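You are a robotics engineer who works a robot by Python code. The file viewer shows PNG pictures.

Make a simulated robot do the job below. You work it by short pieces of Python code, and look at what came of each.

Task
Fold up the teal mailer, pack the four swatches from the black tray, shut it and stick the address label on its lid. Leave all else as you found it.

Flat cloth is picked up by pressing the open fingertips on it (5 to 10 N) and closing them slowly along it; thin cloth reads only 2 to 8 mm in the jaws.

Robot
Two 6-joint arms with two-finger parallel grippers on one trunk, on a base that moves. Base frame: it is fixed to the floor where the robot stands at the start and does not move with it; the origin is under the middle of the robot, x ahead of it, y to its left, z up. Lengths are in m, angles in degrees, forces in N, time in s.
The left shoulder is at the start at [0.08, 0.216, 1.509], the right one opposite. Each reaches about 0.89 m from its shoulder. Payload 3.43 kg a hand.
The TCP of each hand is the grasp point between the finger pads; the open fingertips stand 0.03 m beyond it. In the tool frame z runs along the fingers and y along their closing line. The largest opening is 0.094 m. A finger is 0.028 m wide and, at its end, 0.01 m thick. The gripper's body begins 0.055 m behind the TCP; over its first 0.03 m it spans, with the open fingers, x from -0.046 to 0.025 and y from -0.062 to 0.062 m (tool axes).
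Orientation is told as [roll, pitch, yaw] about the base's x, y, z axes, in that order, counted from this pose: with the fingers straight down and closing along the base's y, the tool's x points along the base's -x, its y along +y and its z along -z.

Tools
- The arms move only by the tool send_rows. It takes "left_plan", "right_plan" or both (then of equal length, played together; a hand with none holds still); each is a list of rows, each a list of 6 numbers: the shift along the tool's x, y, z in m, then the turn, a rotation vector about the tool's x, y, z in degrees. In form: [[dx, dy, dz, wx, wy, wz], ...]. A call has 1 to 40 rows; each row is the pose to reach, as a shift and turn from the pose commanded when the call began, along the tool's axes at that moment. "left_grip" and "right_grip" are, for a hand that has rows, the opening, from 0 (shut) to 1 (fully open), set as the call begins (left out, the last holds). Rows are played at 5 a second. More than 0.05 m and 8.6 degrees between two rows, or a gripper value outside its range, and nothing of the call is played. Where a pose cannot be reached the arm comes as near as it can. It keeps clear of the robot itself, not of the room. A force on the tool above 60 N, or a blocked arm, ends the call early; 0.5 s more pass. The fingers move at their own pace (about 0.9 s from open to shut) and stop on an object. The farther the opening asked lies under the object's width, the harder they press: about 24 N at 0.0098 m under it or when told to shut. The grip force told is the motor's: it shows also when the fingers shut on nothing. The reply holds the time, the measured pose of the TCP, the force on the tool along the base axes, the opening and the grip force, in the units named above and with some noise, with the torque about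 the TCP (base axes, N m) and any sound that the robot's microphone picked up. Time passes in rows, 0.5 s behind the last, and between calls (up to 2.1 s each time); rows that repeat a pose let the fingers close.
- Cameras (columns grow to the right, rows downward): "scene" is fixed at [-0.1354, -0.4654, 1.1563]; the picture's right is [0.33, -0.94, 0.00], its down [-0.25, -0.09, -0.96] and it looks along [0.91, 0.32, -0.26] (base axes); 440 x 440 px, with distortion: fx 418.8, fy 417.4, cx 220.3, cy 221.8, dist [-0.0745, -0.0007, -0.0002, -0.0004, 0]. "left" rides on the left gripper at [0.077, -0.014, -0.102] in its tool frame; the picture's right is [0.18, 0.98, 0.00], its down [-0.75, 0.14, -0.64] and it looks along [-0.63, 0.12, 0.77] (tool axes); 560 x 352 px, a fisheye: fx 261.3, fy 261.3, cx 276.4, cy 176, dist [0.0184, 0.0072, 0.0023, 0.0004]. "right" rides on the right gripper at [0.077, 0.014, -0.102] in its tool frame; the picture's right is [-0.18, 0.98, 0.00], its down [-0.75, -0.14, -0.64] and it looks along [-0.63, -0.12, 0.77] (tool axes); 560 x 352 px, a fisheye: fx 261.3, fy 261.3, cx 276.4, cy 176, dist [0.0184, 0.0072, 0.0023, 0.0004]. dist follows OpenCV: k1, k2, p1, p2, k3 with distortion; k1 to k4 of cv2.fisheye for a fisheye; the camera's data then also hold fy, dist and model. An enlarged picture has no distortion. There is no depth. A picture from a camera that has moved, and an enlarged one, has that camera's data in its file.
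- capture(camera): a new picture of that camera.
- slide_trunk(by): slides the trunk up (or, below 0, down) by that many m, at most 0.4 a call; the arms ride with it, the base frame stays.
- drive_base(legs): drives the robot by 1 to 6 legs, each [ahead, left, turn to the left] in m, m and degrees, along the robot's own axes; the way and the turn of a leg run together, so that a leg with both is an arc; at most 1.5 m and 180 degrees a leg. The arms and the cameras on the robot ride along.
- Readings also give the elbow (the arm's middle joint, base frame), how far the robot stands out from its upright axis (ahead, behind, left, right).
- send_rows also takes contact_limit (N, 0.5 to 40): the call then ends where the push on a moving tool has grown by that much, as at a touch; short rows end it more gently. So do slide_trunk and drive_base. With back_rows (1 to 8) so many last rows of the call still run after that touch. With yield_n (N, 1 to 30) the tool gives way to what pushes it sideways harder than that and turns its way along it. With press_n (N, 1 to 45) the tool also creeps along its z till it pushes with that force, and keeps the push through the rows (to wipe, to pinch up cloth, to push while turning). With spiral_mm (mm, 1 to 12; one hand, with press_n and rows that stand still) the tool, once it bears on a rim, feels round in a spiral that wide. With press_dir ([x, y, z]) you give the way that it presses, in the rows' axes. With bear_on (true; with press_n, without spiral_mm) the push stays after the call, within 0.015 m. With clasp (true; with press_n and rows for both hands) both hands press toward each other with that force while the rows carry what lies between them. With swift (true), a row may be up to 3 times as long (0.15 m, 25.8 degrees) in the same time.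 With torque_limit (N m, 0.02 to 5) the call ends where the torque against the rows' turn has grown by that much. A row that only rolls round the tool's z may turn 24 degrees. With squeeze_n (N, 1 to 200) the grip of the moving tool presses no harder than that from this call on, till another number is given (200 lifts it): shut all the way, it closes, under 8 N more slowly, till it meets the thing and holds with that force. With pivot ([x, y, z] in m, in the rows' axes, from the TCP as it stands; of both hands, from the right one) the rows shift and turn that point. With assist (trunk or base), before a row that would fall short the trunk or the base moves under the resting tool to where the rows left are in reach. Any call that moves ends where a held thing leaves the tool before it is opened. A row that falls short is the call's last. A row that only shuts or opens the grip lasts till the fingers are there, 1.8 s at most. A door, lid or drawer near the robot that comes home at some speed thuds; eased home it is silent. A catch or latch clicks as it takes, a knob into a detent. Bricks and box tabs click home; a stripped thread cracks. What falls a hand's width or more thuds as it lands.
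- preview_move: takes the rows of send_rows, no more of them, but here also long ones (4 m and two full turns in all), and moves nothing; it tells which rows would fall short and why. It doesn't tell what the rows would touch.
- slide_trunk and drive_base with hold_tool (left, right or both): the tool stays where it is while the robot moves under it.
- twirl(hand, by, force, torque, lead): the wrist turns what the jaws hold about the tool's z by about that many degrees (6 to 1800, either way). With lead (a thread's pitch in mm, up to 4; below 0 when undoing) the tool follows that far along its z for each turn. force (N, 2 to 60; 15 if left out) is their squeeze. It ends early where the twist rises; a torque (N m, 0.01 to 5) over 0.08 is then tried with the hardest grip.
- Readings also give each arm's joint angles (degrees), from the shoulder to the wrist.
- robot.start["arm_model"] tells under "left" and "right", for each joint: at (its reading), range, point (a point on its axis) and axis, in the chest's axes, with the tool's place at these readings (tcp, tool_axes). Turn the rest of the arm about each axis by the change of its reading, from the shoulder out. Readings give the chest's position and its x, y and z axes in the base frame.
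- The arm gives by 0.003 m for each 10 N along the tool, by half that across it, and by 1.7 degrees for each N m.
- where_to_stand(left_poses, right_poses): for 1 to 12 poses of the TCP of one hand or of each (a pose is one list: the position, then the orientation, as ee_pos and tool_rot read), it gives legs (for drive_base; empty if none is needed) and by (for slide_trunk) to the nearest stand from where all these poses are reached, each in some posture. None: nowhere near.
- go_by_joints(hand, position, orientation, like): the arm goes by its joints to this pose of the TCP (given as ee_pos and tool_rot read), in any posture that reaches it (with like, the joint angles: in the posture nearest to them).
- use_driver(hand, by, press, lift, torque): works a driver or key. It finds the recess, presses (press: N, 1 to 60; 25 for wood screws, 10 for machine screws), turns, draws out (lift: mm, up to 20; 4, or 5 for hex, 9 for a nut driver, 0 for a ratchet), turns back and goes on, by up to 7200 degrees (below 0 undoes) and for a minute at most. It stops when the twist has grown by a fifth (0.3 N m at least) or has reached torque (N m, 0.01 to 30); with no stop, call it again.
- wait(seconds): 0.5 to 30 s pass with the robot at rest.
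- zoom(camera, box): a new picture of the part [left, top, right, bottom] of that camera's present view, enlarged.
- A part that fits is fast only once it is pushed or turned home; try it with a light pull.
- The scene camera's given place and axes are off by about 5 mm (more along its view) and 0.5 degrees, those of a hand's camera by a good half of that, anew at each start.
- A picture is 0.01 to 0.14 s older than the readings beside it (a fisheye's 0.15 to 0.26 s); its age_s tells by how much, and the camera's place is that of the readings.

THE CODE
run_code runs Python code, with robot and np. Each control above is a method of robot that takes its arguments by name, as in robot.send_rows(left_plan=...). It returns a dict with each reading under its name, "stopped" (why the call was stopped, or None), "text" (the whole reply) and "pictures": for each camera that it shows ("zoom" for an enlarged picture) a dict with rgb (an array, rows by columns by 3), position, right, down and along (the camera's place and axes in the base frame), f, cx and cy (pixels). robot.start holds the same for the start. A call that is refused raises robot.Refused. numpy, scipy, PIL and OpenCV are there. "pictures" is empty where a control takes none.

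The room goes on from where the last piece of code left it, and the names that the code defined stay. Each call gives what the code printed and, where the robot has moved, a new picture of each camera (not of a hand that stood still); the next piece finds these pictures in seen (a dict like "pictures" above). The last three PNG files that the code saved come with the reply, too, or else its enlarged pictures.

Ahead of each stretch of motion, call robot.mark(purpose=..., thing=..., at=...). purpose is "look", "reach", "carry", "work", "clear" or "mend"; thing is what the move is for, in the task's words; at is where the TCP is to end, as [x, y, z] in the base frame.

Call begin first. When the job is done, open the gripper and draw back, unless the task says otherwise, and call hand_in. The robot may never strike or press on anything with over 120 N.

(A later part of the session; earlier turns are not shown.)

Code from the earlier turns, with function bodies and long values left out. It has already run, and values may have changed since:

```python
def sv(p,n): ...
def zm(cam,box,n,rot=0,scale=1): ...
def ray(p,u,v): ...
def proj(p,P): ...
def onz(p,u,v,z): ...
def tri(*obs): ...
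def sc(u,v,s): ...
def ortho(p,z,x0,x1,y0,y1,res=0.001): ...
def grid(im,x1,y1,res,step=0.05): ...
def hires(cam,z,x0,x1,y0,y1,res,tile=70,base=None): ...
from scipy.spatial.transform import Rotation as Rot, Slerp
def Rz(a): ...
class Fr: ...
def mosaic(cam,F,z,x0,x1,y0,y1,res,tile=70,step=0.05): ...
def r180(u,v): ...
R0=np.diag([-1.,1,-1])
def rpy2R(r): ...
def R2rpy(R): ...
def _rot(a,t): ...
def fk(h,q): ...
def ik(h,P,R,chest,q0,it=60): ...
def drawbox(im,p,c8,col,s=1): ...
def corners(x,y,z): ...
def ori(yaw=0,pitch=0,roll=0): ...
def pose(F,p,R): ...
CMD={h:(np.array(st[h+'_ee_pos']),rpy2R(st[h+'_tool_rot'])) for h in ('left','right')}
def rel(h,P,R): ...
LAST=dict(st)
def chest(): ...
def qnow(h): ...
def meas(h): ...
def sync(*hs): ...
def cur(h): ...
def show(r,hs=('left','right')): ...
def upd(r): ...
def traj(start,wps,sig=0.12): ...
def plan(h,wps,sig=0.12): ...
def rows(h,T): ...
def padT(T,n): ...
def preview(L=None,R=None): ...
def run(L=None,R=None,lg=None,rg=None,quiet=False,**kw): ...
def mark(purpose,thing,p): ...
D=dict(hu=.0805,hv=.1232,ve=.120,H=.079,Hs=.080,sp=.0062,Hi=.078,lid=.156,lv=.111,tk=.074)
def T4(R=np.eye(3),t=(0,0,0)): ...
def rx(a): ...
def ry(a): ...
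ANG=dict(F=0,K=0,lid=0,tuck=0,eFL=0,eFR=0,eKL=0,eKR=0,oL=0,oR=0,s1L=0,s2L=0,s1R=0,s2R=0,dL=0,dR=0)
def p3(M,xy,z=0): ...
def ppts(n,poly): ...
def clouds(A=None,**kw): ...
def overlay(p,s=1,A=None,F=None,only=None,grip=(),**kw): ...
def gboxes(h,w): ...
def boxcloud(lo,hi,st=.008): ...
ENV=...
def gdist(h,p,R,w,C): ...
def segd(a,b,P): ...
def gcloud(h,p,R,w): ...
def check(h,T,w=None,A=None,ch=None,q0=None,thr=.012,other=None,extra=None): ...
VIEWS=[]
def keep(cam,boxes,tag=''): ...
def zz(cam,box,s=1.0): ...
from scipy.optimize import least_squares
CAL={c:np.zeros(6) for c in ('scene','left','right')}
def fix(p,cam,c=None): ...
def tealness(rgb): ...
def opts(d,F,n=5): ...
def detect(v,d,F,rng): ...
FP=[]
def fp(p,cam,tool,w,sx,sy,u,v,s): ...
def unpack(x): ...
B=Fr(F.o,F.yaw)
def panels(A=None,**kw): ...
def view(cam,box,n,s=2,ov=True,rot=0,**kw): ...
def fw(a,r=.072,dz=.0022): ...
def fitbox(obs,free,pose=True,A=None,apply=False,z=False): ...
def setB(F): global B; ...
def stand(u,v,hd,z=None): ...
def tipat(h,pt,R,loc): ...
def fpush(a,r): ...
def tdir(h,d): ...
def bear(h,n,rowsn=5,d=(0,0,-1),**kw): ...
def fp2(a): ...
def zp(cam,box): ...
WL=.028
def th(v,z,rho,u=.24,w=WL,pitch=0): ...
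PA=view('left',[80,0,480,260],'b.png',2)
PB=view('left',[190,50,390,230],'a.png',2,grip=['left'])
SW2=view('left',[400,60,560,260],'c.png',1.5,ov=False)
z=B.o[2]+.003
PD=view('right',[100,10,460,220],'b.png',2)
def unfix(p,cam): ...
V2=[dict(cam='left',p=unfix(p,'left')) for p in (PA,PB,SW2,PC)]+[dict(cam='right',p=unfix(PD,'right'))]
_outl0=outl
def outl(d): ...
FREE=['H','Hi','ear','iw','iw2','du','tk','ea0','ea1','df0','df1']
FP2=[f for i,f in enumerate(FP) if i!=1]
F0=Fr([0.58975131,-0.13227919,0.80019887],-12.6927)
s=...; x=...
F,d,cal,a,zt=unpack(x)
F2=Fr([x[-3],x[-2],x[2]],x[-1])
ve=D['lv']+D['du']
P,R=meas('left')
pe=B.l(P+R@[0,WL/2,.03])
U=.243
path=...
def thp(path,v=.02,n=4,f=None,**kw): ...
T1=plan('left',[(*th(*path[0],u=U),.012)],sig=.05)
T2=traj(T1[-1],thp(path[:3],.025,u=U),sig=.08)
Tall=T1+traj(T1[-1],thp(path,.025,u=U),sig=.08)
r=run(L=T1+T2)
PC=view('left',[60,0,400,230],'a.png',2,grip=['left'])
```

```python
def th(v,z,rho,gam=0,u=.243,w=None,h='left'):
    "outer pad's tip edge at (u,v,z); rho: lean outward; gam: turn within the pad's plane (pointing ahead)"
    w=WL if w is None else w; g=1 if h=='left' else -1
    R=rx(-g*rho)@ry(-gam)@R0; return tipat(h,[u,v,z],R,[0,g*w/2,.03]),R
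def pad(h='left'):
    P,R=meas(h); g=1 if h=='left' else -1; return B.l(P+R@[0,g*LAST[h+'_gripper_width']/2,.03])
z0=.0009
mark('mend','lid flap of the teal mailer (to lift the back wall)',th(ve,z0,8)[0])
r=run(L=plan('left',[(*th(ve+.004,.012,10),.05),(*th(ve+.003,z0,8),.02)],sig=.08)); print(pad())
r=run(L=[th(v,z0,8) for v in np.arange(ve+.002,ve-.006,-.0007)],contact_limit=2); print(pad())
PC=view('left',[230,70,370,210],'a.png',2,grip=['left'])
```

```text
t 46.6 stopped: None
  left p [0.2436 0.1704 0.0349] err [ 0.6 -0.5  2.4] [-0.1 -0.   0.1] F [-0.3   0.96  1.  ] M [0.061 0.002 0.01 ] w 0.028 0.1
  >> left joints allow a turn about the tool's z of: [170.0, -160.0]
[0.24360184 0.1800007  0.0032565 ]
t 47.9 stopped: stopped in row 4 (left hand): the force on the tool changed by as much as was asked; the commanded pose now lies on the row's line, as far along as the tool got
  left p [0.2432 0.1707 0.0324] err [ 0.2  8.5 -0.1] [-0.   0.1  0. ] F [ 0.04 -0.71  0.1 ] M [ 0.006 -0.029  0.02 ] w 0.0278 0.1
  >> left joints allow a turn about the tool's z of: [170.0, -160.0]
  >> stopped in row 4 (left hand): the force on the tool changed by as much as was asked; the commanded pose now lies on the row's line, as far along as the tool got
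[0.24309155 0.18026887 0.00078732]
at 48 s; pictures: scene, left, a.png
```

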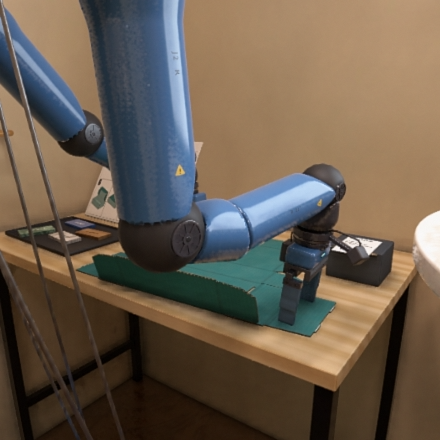

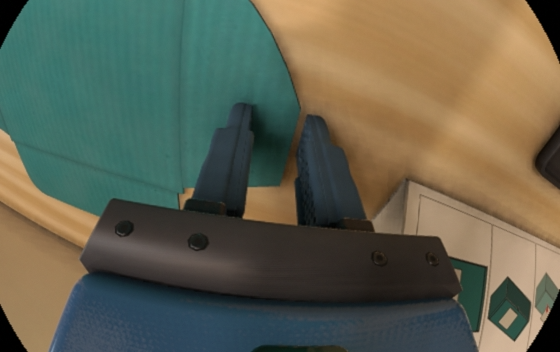

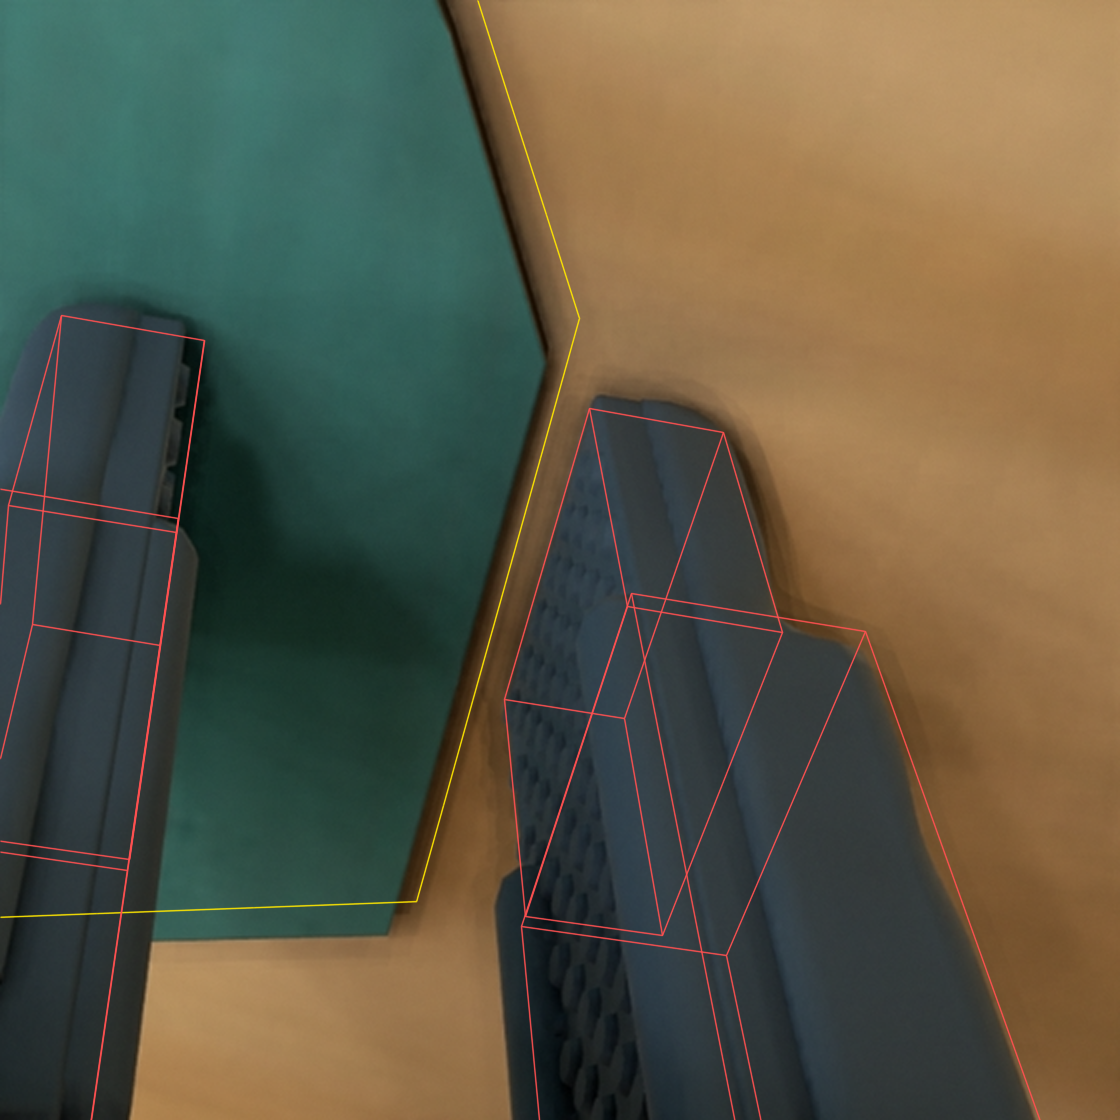

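```python
p,R=cur('left')
r=run(L=[(p+[0,-k,.0002],R) for k in (.001,.002,.003,.003,.003,.003)],press_n=4,press_dir=tdir('left',[0,-1,0])); print(pad()); show(r,['right'])
PC=view('left',[230,70,370,210],'a.png',2,grip=['left'])
```

```text
t 49.2 stopped: None
  left p [0.2426 0.1654 0.0334] err [-0.5 -2.3  0.8] [ 0.3 -0.  -0.1] F [-1.27  4.23  1.2 ] M [ 0.165 -0.007  0.01 ] w 0.0287 1.8
  >> left joints allow a turn about the tool's z of: [170.0, -160.0]
[0.24256106 0.17556351 0.00177768]
t 49.2 stopped: None
  right p [-0.0006 -0.234   0.0341] err [ 0.2 -0.3  0. ] [-0.1  0.1 -0.1] F [-6.10e-01 -2.00e-02  2.49e+01] M [-0.235  0.401 -0.27 ] w 0.0941 0.1
  >> left joints allow a turn about the tool's z of: [170.0, -160.0]
at 49 s; pictures: scene, left, a.png
```

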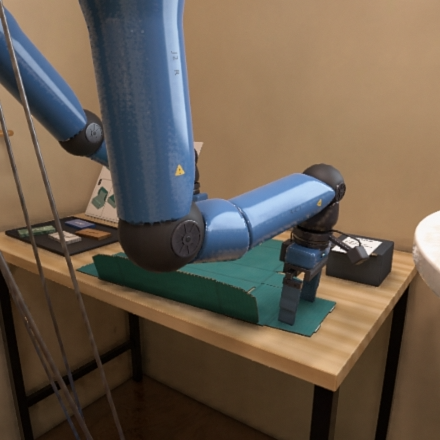

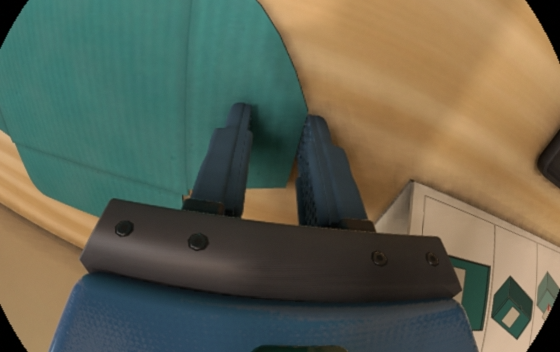

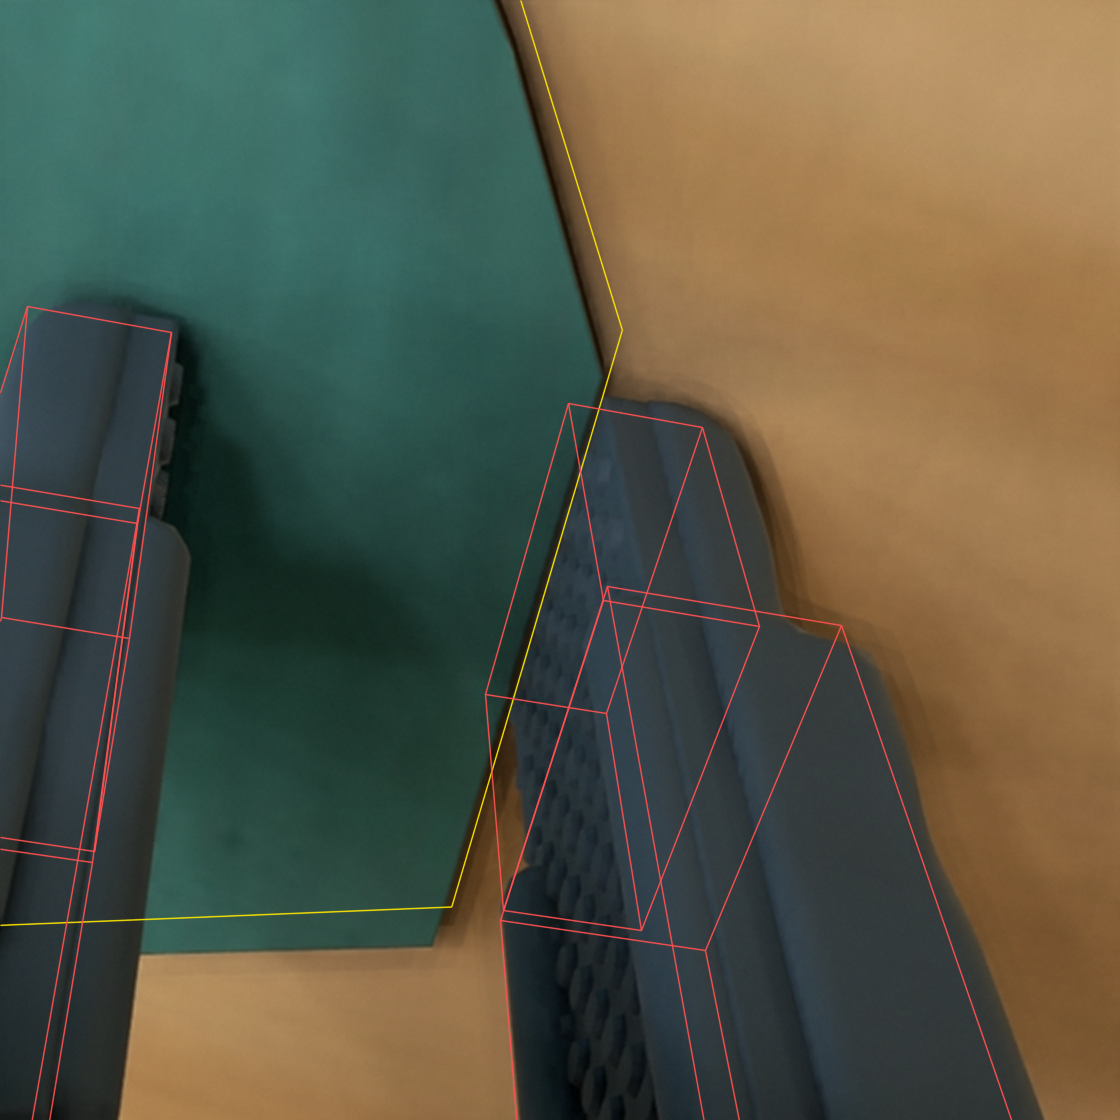

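```python
p,R=cur('left')
mark('work','lid flap of the teal mailer (to lift the back wall)',p+[0,0,.012])
r=run(L=[(p+[0,0,k],R) for k in (-.0005,-.0005,.001,.003,.006,.009,.012)],press_n=4,press_dir=tdir('left',[0,-1,0]),bear_on=True); print(pad()); show(r,['right'])
PC=view('left',[200,40,400,240],'a.png',2,grip=['left'])
```

```text
t 51.1 stopped: None
  left p [0.2435 0.1622 0.0457] err [ 0.9 -3.2  0.3] [-0.4 -0.1  0.1] F [ 0.47  0.2  -0.3 ] M [ 0.01   0.002 -0.01 ] w 0.028 0.0
  >> left joints allow a turn about the tool's z of: [180.0, -160.0]
[0.24345466 0.17180236 0.0140565 ]
t 51.1 stopped: None
  right p [-0.0006 -0.2341  0.0341] err [ 0.2 -0.4  0. ] [ 0.   0.1 -0.2] F [-2.36  0.54 27.3 ] M [-0.196  0.358 -0.28 ] w 0.0941 0.0
  >> left joints allow a turn about the tool's z of: [180.0, -160.0]
at 51 s; pictures: scene, left, a.png
```

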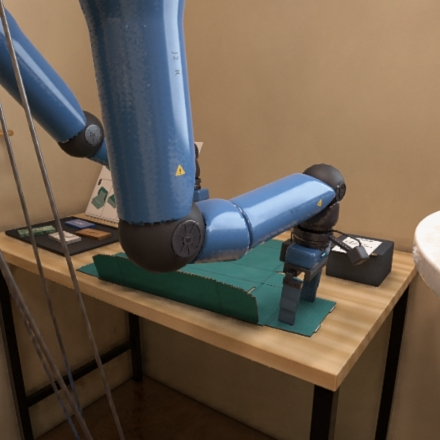

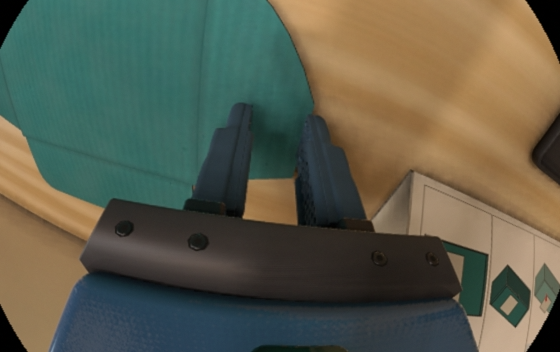

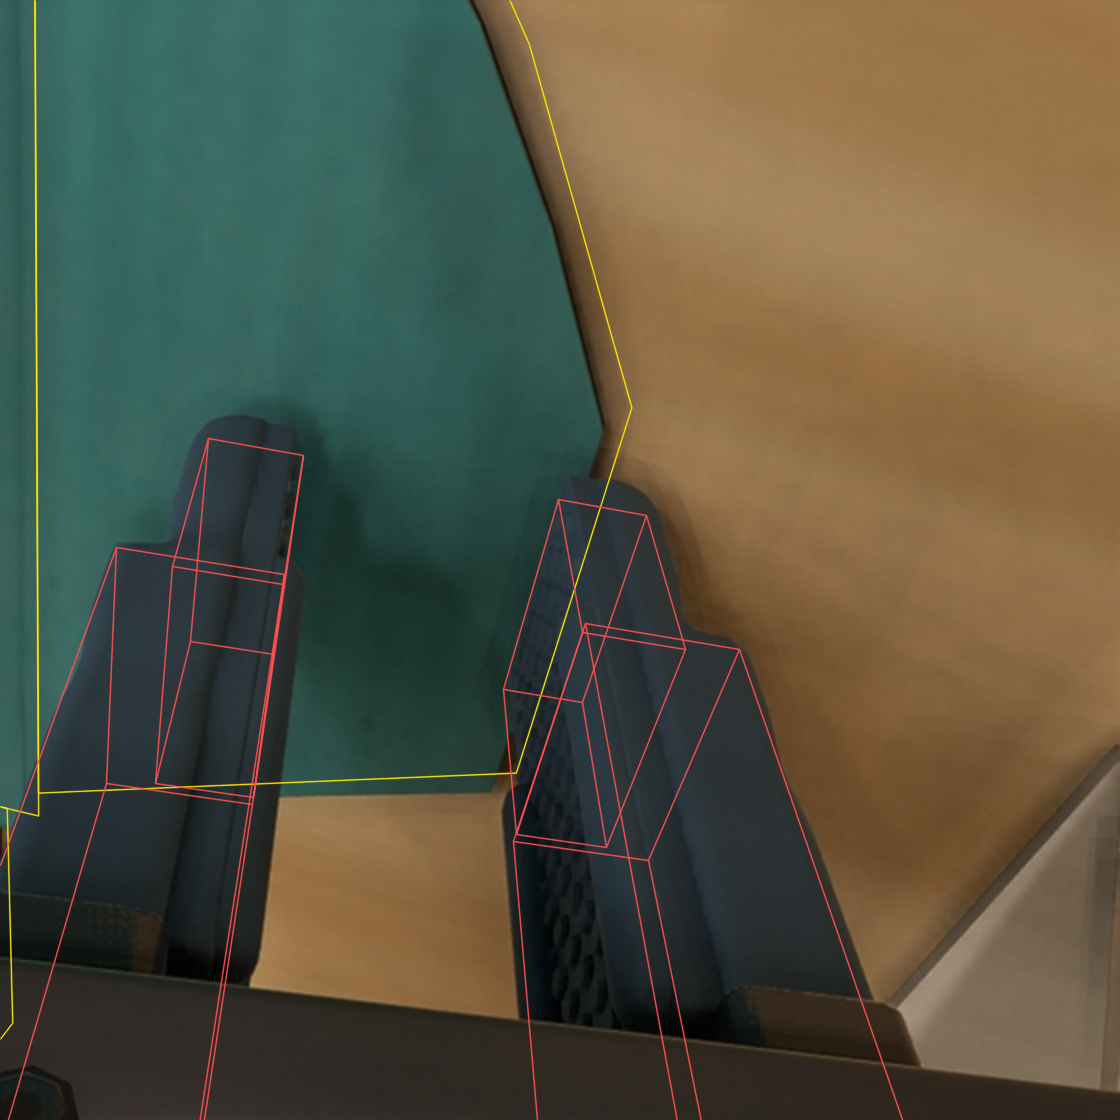

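```python
WL=.094; ve=.1763
def tc(v,z,rho,gam=0,yaw=0,u=.258,w=None,h='left'):
    "forward corner of the outer pad's tip edge at (u,v,z)"
    w=WL if w is None else w; g=1 if h=='left' else -1
    R=Rz(-g*yaw)@rx(-g*rho)@ry(-gam)@R0; return tipat(h,[u,v,z],R,[-.0135,g*w/2,.03]),R
def cor(h='left'):
    P,R=meas(h); g=1 if h=='left' else -1; return [B.l(P+R@[x,g*LAST[h+'_gripper_width']/2,.03]).round(4) for x in (-.0135,.0135)]
sync('left')
mark('mend','lid flap of the teal mailer (to lift the back wall)',tc(ve,0,2.4,0,3)[0])
T=plan('left',[(*tc(ve+.004,.012,2.4,0,3),.04),(*tc(ve+.003,.001,2.4,0,3),.02)],sig=.08); preview(L=T)
r=run(L=T,lg=1.0); print(cor())
r=run(L=[cur('left')]*6,press_n=9,press_dir=tdir('left',[0,-.85,-.53]),bear_on=True); print(cor())
PC=view('left',[300,80,440,220],'a.png',2,ov=False)
```

```text
preview 8 every row is in reach
t 53.1 stopped: None
  left p [0.2405 0.134  0.0321] err [-1.6 -0.4 -0.8] [0.  0.1 0.1] F [-0.94 -0.4   0.5 ] M [ 0.022 -0.006  0.01 ] w 0.0938 0.0
  >> left joints allow a turn about the tool's z of: [180.0, -160.0]
[array([2.562e-01, 1.789e-01, 2.000e-04]), array([2.293e-01, 1.802e-01, 2.000e-04])]
t 54.5 stopped: None
  left p [0.242  0.1302 0.0321] err [-0.1 -4.1 -0.8] [ 0.9 -0.   0.3] F [-1.61  5.39  6.9 ] M [0.433 0.027 0.09 ] w 0.0942 0.6
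  >> left joints allow a turn about the tool's z of: [180.0, -160.0]
[array([0.2577, 0.1759, 0.0009]), array([0.2307, 0.1771, 0.0009])]
at 55 s; pictures: scene, left, a.png
```

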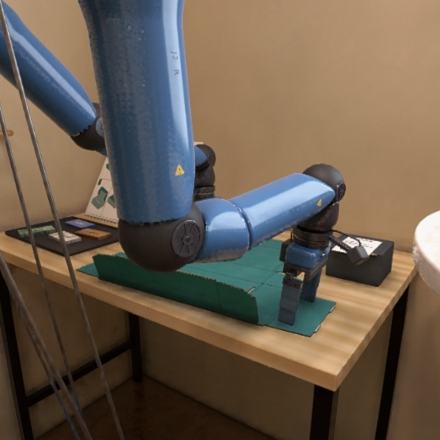

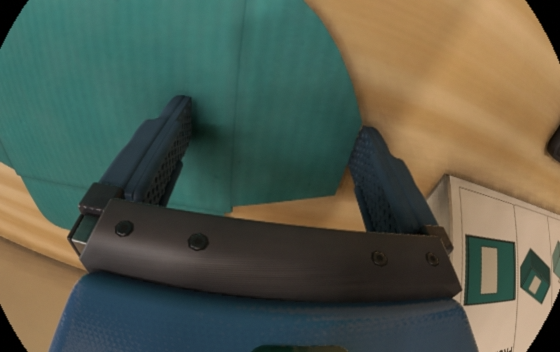

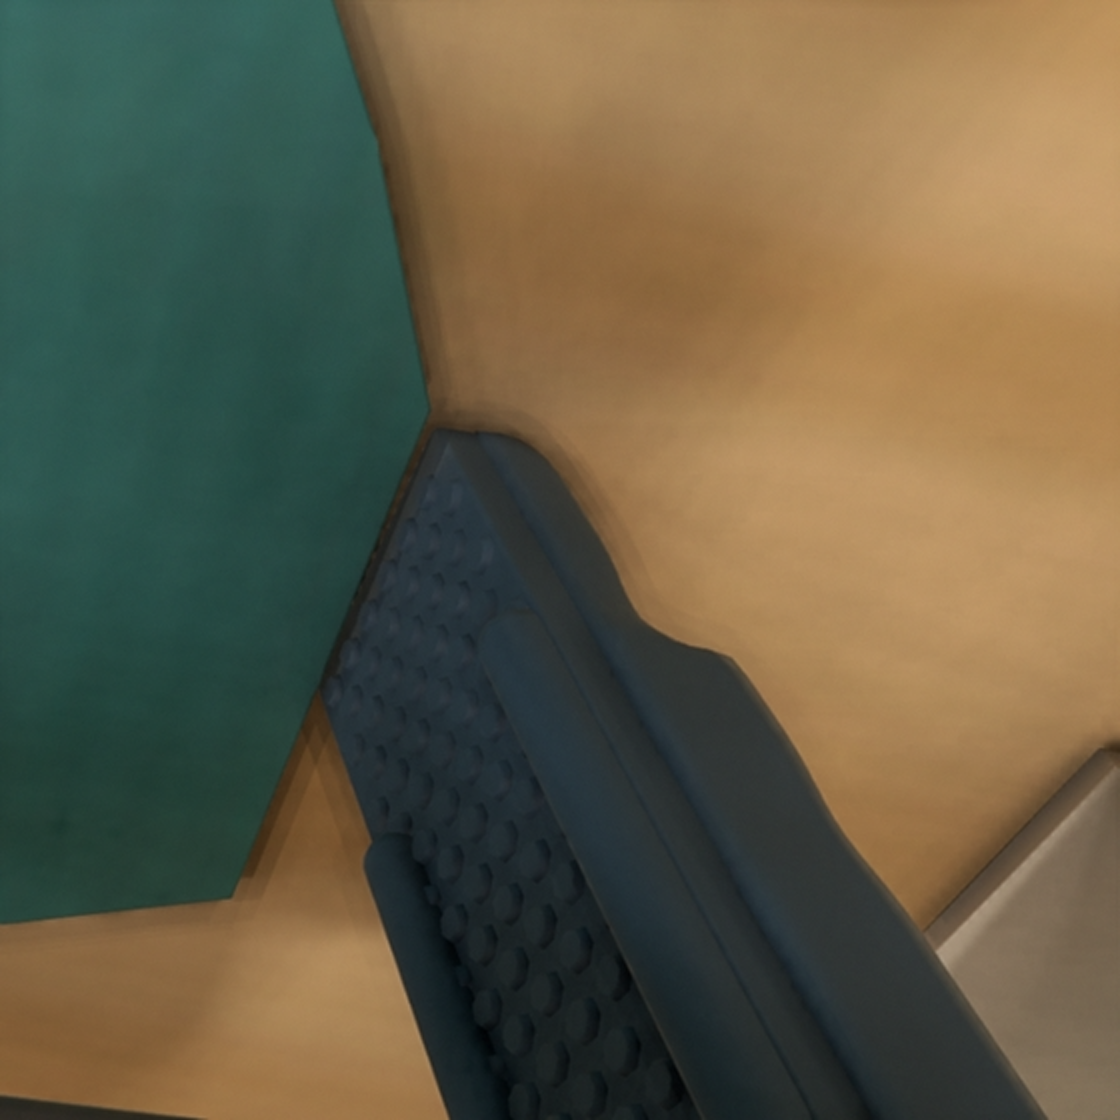

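```python
def syncc(h):
    P,R=meas(h); F=R.T@np.array(LAST[h+'_force']); M=np.array(LAST[h+'_wrist_torque'])
    if np.linalg.norm(F)<2.5: F=F*0; M=M*0
    CMD[h]=(P-R@(F*[.00015,.00015,.0003]),Rot.from_rotvec(-M*1.7,degrees=True).as_matrix()@R)
syncc('left'); p,R=cur('left'); c0=p+R@[-.0135,.047,.03]; print(c0)
v0=c0[1]
S=[(v0,.002,2.5,1,3),(v0-.0002,.0055,3,5,3),(v0-.0006,.009,5,11,3),(v0-.0012,.0125,9,17,3),(v0-.0017,.015,14,20,2.5),(v0-.0022,.017,20,20,1.5),(v0-.0027,.019,26,20,.5),(v0-.0032,.020,31,20,0)]
T=[tc(*s_,u=c0[0]) for s_ in S]; check('left',T,thr=.015); preview(L=T)
mark('work','lid flap of the teal mailer (to lift the back wall)',T[-1][0])
r=run(L=T,press_n=5,press_dir=tdir('left',[0,-1,0])); print(cor())
PC=view('left',[200,20,440,260],'a.png',2,ov=True)
```

```text
[ 0.25803709  0.17447359 -0.00175004]
left 8 rows; ik err 0.0001 qmin [ -9.  19.  44.   2. -80.   3.] qmax [  1.  37.  73.  30. -70.  10.] maxstep 9.0
   near: dL/tip+1 -0@0, desk/tip+1 1@0, lid/tip-1 4@0, desk/tip-1 6@0
preview 8 every row is in reach
t 56.5 stopped: None
  left p [0.2342 0.1424 0.0645] err [-0.9 -0.7  0.1] [ 0.4  0.2 -0.1] F [ 1.37  5.79 -0.4 ] M [ 0.238 -0.064 -0.05 ] w 0.0942 0.5
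  >> left joints allow a turn about the tool's z of: [170.0, -160.0]
[array([0.2571, 0.1709, 0.0202]), array([0.2316, 0.1663, 0.0123])]
at 57 s; pictures: scene, left, a.png
```

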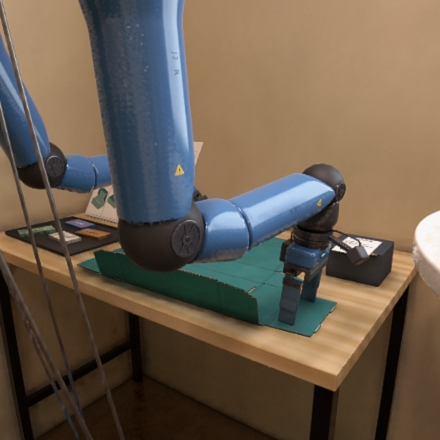

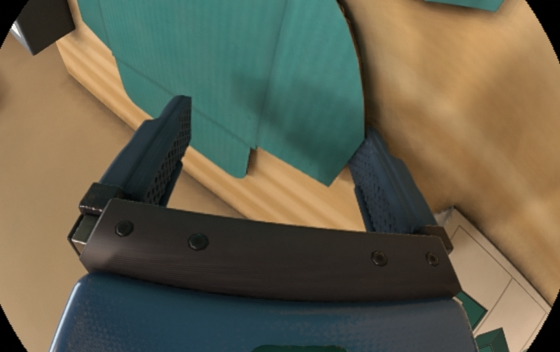

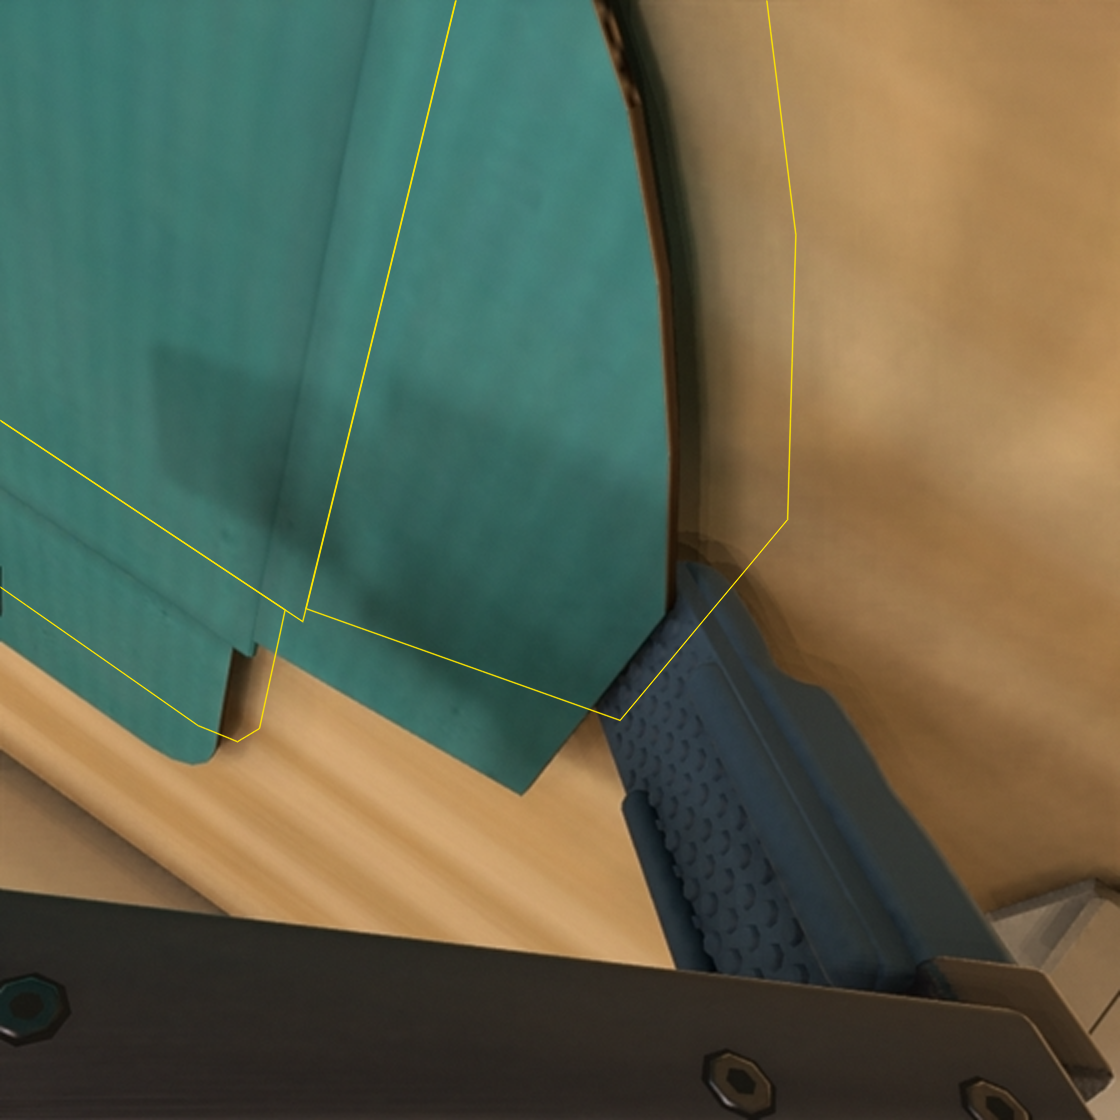

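```python
PD=view('left',[60,0,520,230],'a.png',2)
PS=view('scene',[60,200,360,400],'b.png',2.5)
PE=view('right',[0,10,460,260],'c.png',2)
```

```text
at 57 s; pictures: a.png, b.png, c.png
```

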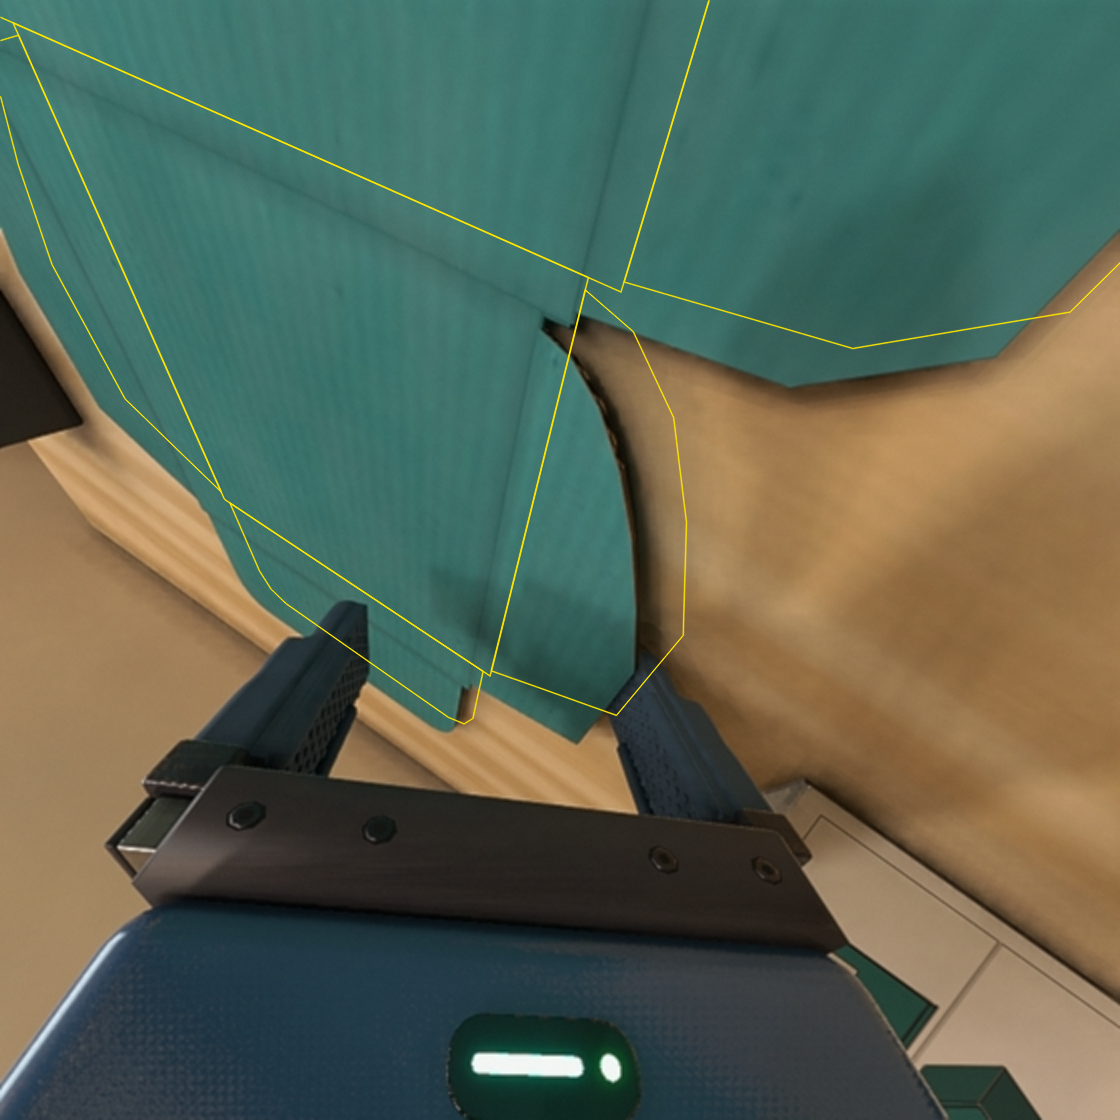

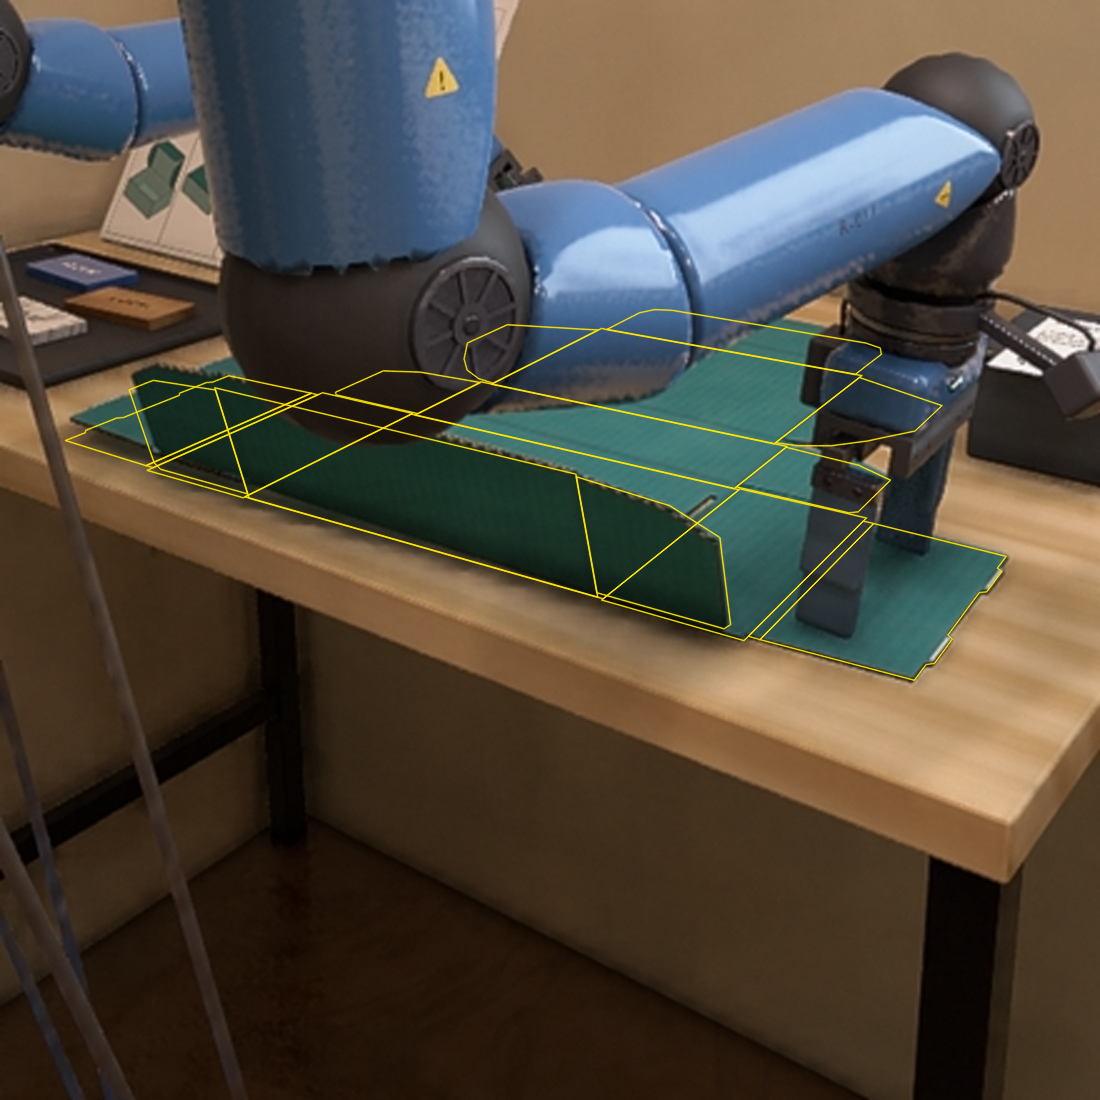

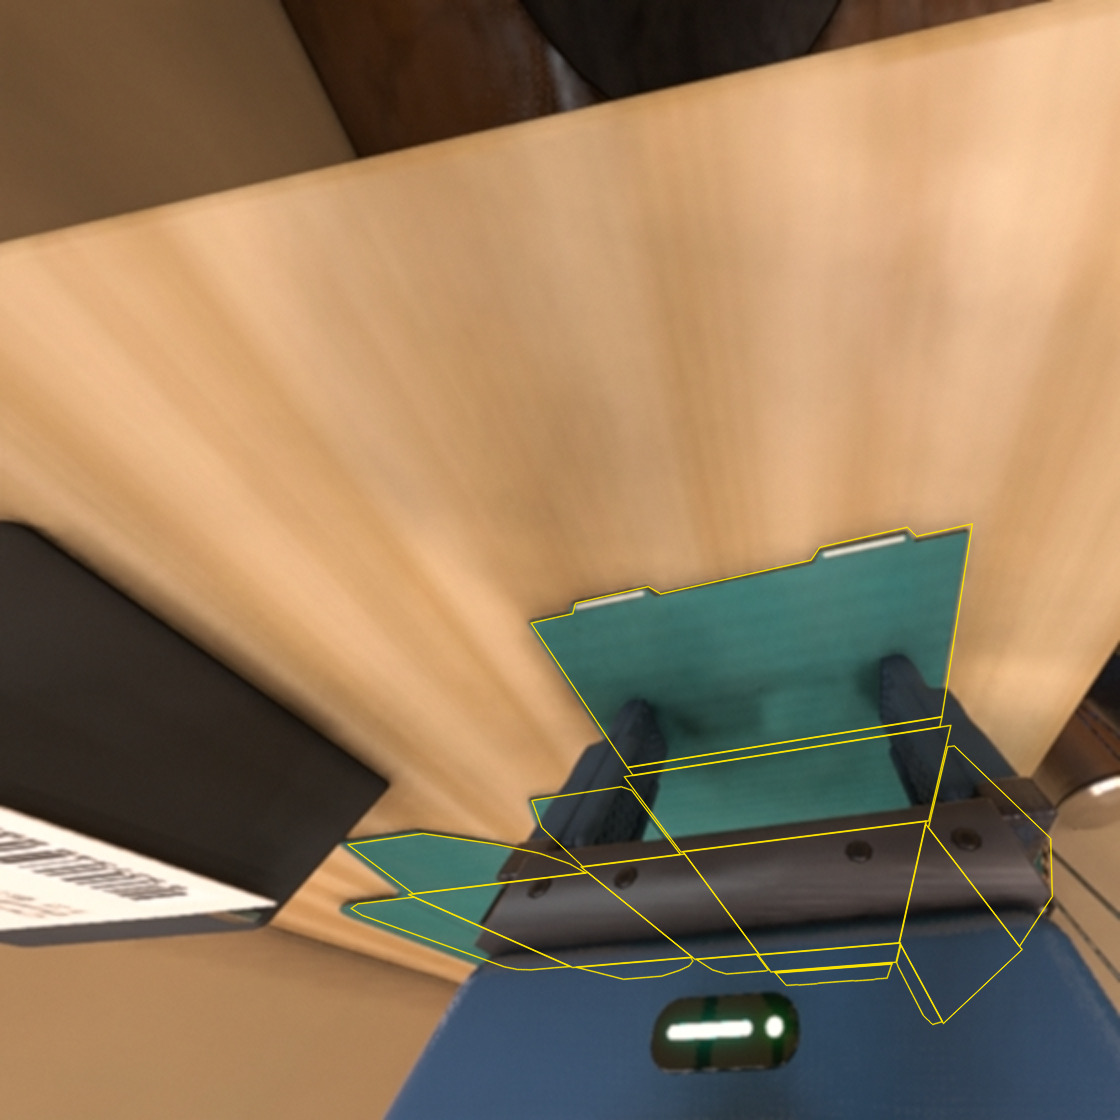

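```python
_panels0=panels
def panels(A=None,**kw):
    A=dict(ANG if A is None else A);A.update(kw);out=_panels0(A)
    ro=A.get('roll',0); pi=A.get('pitch',0)
    if ro or pi:
        pv=A.get('rv',-.2); G=T4(t=(0,pv,0))@T4(rx(ro))@T4(t=(0,-pv,0))@T4(ry(-pi))@T4(t=(0,0,A.get('lift',0)/1000))
        out={n:(G@M,p) for n,(M,p) in out.items()}
    return out
ANG.update(roll=0,pitch=0)
t=.0015
obs=[(PD,2,'lid',(0,D['lv'],t),(545,319)),(PD,2,'lid',(D['lid'],D['lv'],t),(473,688)),(PD,2,'eKL',(.0716,.050,t),(790,386)),(PD,2,'eKL',(.0598,.0739,t),(996,356)),
 (PC,2,'dL',(.0676,D['du'],t),(667,609)),(PC,2,'dL',(.1225,D['du'],t),(521,794)),(PC,2,'lid',(D['lid'],D['lv'],t),(254,657)),
 (PS,2.5,'iL',(-D['iw'],D['Hi'],t),(70,419)),(PS,2.5,'iR',(-D['iw'],-D['Hi'],t),(914,678))]
F1,A1=fitbox(obs,['roll','dL'],A=dict(ANG,roll=2))
F1,A1=fitbox(obs,['roll','dL','K'],pose=False,A=dict(ANG,roll=2))
```

```text
shift [ 4.1 -2.1] yaw -0.6 {'roll': np.float64(1.5), 'dL': np.float64(9.5)} res [ 0.5 -1.2 -0.9 -1.3  1.7  1.1  0.8  1.2  0.2  0.9  0.7  0.2  0.6 -2.3
  2.  -1.3  1.5  0.9]
shift [0. 0.] yaw 0.0 {'roll': np.float64(1.6), 'dL': np.float64(12.2), 'K': np.float64(1.1)} res [ 3.7 -3.7  1.   1.3  6.  -0.3  4.7  0.5  3.5  2.8  2.8  4.7  2.4  0.3
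 -3.9 -0.3 -0.1  1.3]
at 57 s; pictures: none, as the robot has not moved
```

```python
F1,A1=fitbox(obs,['roll','dL'],A=dict(ANG,roll=2)); setB(F1); syncc('left'); sync('right')
def flap_pt(b,beta,off=0):
    "point b out on the left lid flap (lid flat), off = outward from its mid-plane"
    c,s_=np.cos(np.radians(beta)),np.sin(np.radians(beta)); return D['lv']+b*c+(off+.0015)*s_, .003+b*s_-(off+.0015)*c
UG=.25; GAM=14
def tm(v,z,rho,gam,u): return th(v,z,rho,gam,u=u,w=.094)
p,R=cur('left'); m0=p+R@[0,.047,.03]; print('pad mid',m0)
W=[(*tm(*flap_pt(.0625,be,.003),rho,g,u),.03,25) for be,rho,g,u in [(24,36,20,m0[0]),(32,42,19,m0[0]+.001),(41,47,17,m0[0]+.003),(50,50,16,m0[0]+.005)]]
W+=[(*tm(*flap_pt(b,50,.0015),50,GAM,UG+.005),.04,25) for b in (.05,.031)]
W+=[(*tm(*flap_pt(.030,50,.0045),42,GAM,UG+.005),.03,25)]
TI=plan('left',W,sig=.08); q=check('left',TI,thr=.02,A=dict(ANG,dL=50)); preview(L=TI)
def lidgrip(K,lid,beta,a=None,b=.030,gam=GAM):
    M=panels(ANG,K=K,lid=lid,dL=beta,roll=0)['dL'][0]
    a=UG+.005-D['hu']-D['H'] if a is None else a
    Rl=rx(-90)@ry(-gam)@R0; R=M[:3,:3]@Rl; return tipat('left',p3(M,np.array([[a,b]]))[0],R,[0,0,.03]),R
KS=np.arange(0,136,7.5); be=lambda K:np.interp(K,[0,30,60,90,135],[50,44,32,18,-12])
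TK=[lidgrip(K,0,be(K)) for K in KS]
pR,RR=cur('right')
check('left',TK,w=.007,q0=q,thr=.025,A=lambda i:dict(ANG,K=KS[i],dL=be(KS[i])),other=('right',pR,RR,.094))
check('right',[(pR,RR)]*len(KS),w=.094,thr=.02,A=lambda i:dict(ANG,K=KS[i],dL=be(KS[i])))
preview(L=TI[::2]+TK)
```

```text
shift [ 4.1 -2.1] yaw -0.6 {'roll': np.float64(1.5), 'dL': np.float64(9.5)} res [ 0.5 -1.2 -0.9 -1.3  1.7  1.1  0.8  1.2  0.2  0.9  0.7  0.2  0.6 -2.3
  2.  -1.3  1.5  0.9]
pad mid [0.23819654 0.17175391 0.0159333 ]
left 15 rows; ik err 0.0001 qmin [  1.  18.  58.  31. -77.  -6.] qmax [  7.  27.  74.  51. -71.   3.] maxstep 5.0
   near: dL/tip+1 2@11, dL/fin+1 6@14, desk/tip+1 9@0
preview 15 every row is in reach
left 19 rows; ik err 0.0581 qmin [   5.   -4.   54.   42. -115. -147.] qmax [ 21.  27.  91. 104. -61.  -7.] maxstep 11.0
   near: dL/fin+1 3@7, dL/tip+1 3@7, dL/tip-1 3@4, dL/fin-1 3@4, desk/tip+1 14@0, iL/cam 17@16, card/body 17@0, desk/cam 18@16, tray/wrist 21@15, card/body2 21@0, desk/tip-1 25@0
right 19 rows; ik err 0.0000 qmin [  12.   -2.  101.    7. -101. -104.] qmax [  12.   -2.  101.    7. -101. -104.] maxstep 0.0
   near: iR/tip-1 1@0, iR/tip+1 1@0, desk/tip+1 2@0, desk/tip-1 3@0, sR/tip+1 12@0, sR/tip-1 13@0, oR/tip+1 18@0, dR/body 18@18, oR/tip-1 18@0
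preview 27 left hand would fall short: row 25, 26, 27 (row 25: joint 5 at its end (1 is at the shoulder); short by 0.009 m and 5.0 degrees; the last pose is in reach with the trunk moved by -0.3 m; with assist the robot looks for a place from which the rows are in reach)
at 57 s; pictures: scene
```

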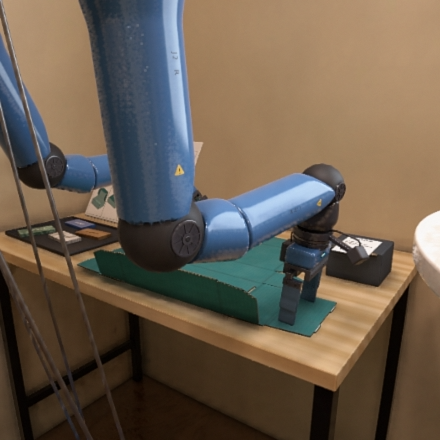

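```python
UG=.243
for GAM in (0,4):
  for bend in (0,-8):
    be=lambda K:np.interp(K,[0,30,60,90,135],[50,44,32,18,bend])
    TK=[lidgrip(K,0,be(K),gam=GAM) for K in KS]; print(GAM,bend)
    check('left',TK,w=.007,q0=q,thr=.025,A=lambda i:dict(ANG,K=KS[i],dL=be(KS[i])))
```

```text
0 0
left 19 rows; ik err 0.0001 qmin [   5.   -8.   30.   41. -112. -148.] qmax [ 26.  42.  95.  92. -74. -12.] maxstep 22.0
   near: dL/fin-1 3@7, dL/tip+1 3@1, dL/tip-1 3@7, dL/fin+1 3@8, card/body2 4@0, card/body 8@0, desk/tip+1 16@0, card/wrist 16@0, iL/cam 21@18, desk/cam 23@18
0 -8
left 19 rows; ik err 0.0001 qmin [   5.   -5.   30.   41. -115. -145.] qmax [ 23.  42.  95.  91. -74. -12.] maxstep 22.0
   near: dL/fin-1 3@7, dL/tip+1 3@1, dL/tip-1 3@7, dL/fin+1 3@8, card/body2 4@0, card/body 8@0, desk/tip+1 16@0, card/wrist 16@0
4 0
left 19 rows; ik err 0.0000 qmin [   5.   -5.   41.   41. -114. -149.] qmax [ 25.  36.  94.  95. -71. -10.] maxstep 16.0
   near: dL/fin+1 3@8, dL/tip+1 3@8, dL/fin-1 3@7, dL/tip-1 3@7, card/body 9@0, card/body2 9@0, iL/cam 14@18, desk/tip+1 15@0, desk/cam 15@18
4 -8
left 19 rows; ik err 0.0121 qmin [   5.   -4.   41.   41. -115. -146.] qmax [ 23.  36.  94.  95. -71. -10.] maxstep 16.0
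   near: dL/fin+1 3@8, dL/tip+1 3@8, dL/fin-1 3@7, dL/tip-1 3@7, card/body 9@0, card/body2 9@0, desk/tip+1 15@0
at 57 s; pictures: none, as the robot has not moved
```

```python
print('card corner',B.l(onz(PD,*sc(806,780,2),B.o[2]+.001)).round(3),ENV['card'][0].round(3))
GAM=4; UG=.241
W=[(*tm(*flap_pt(.0625,be_,.003),rho,g,u),.03,25) for be_,rho,g,u in [(24,36,20,m0[0]),(32,42,18,m0[0]+.001),(41,47,15,m0[0]+.003),(50,50,12,m0[0]+.005)]]
W+=[(*tm(*flap_pt(b,50,.0015),48,g,UG+.005),.04,25) for b,g in ((.05,8),(.032,5))]
W+=[(*tm(*flap_pt(.030,50,.004),43,GAM,UG+.005),.03,25)]
TI=plan('left',W,sig=.08); q=check('left',TI,thr=.02,A=dict(ANG,dL=50)); preview(L=TI)
mark('work','lid flap of the teal mailer (to lift the back wall)',TI[-1][0])
r=run(L=TI); show(r,['right'])
PD=view('left',[60,0,520,230],'a.png',2,A=dict(ANG,dL=50))
PS=view('scene',[60,200,360,400],'b.png',2.5,A=dict(ANG,dL=50))
```

```text
card corner [0.244 0.254 0.001] [0.246 0.253 0.   ]
left 14 rows; ik err 0.0001 qmin [  1.  18.  49.  31. -81.  -7.] qmax [  7.  33.  74.  50. -71.   3.] maxstep 4.0
   near: dL/tip+1 2@11, dL/fin+1 6@11, desk/tip+1 9@0
preview 14 every row is in reach
t 59.6 stopped: None
  left p [0.247  0.1213 0.0778] err [3.  3.  1.4] [ 0.3 -0.3  0.1] F [0.27 7.32 2.5 ] M [ 0.398  0.004 -0.05 ] w 0.0942 0.7
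  >> left joints allow a turn about the tool's z of: [160.0, -170.0]
t 59.6 stopped: None
  right p [-0.0021 -0.2336  0.0333] err [ 0.4 -0.3  0. ] [ 0.   0.  -0.1] F [-0.04 -2.67 25.4 ] M [-0.316  0.423 -0.52 ] w 0.0941 0.0
  >> left joints allow a turn about the tool's z of: [160.0, -170.0]
at 60 s; pictures: scene, left, a.png, b.png
```

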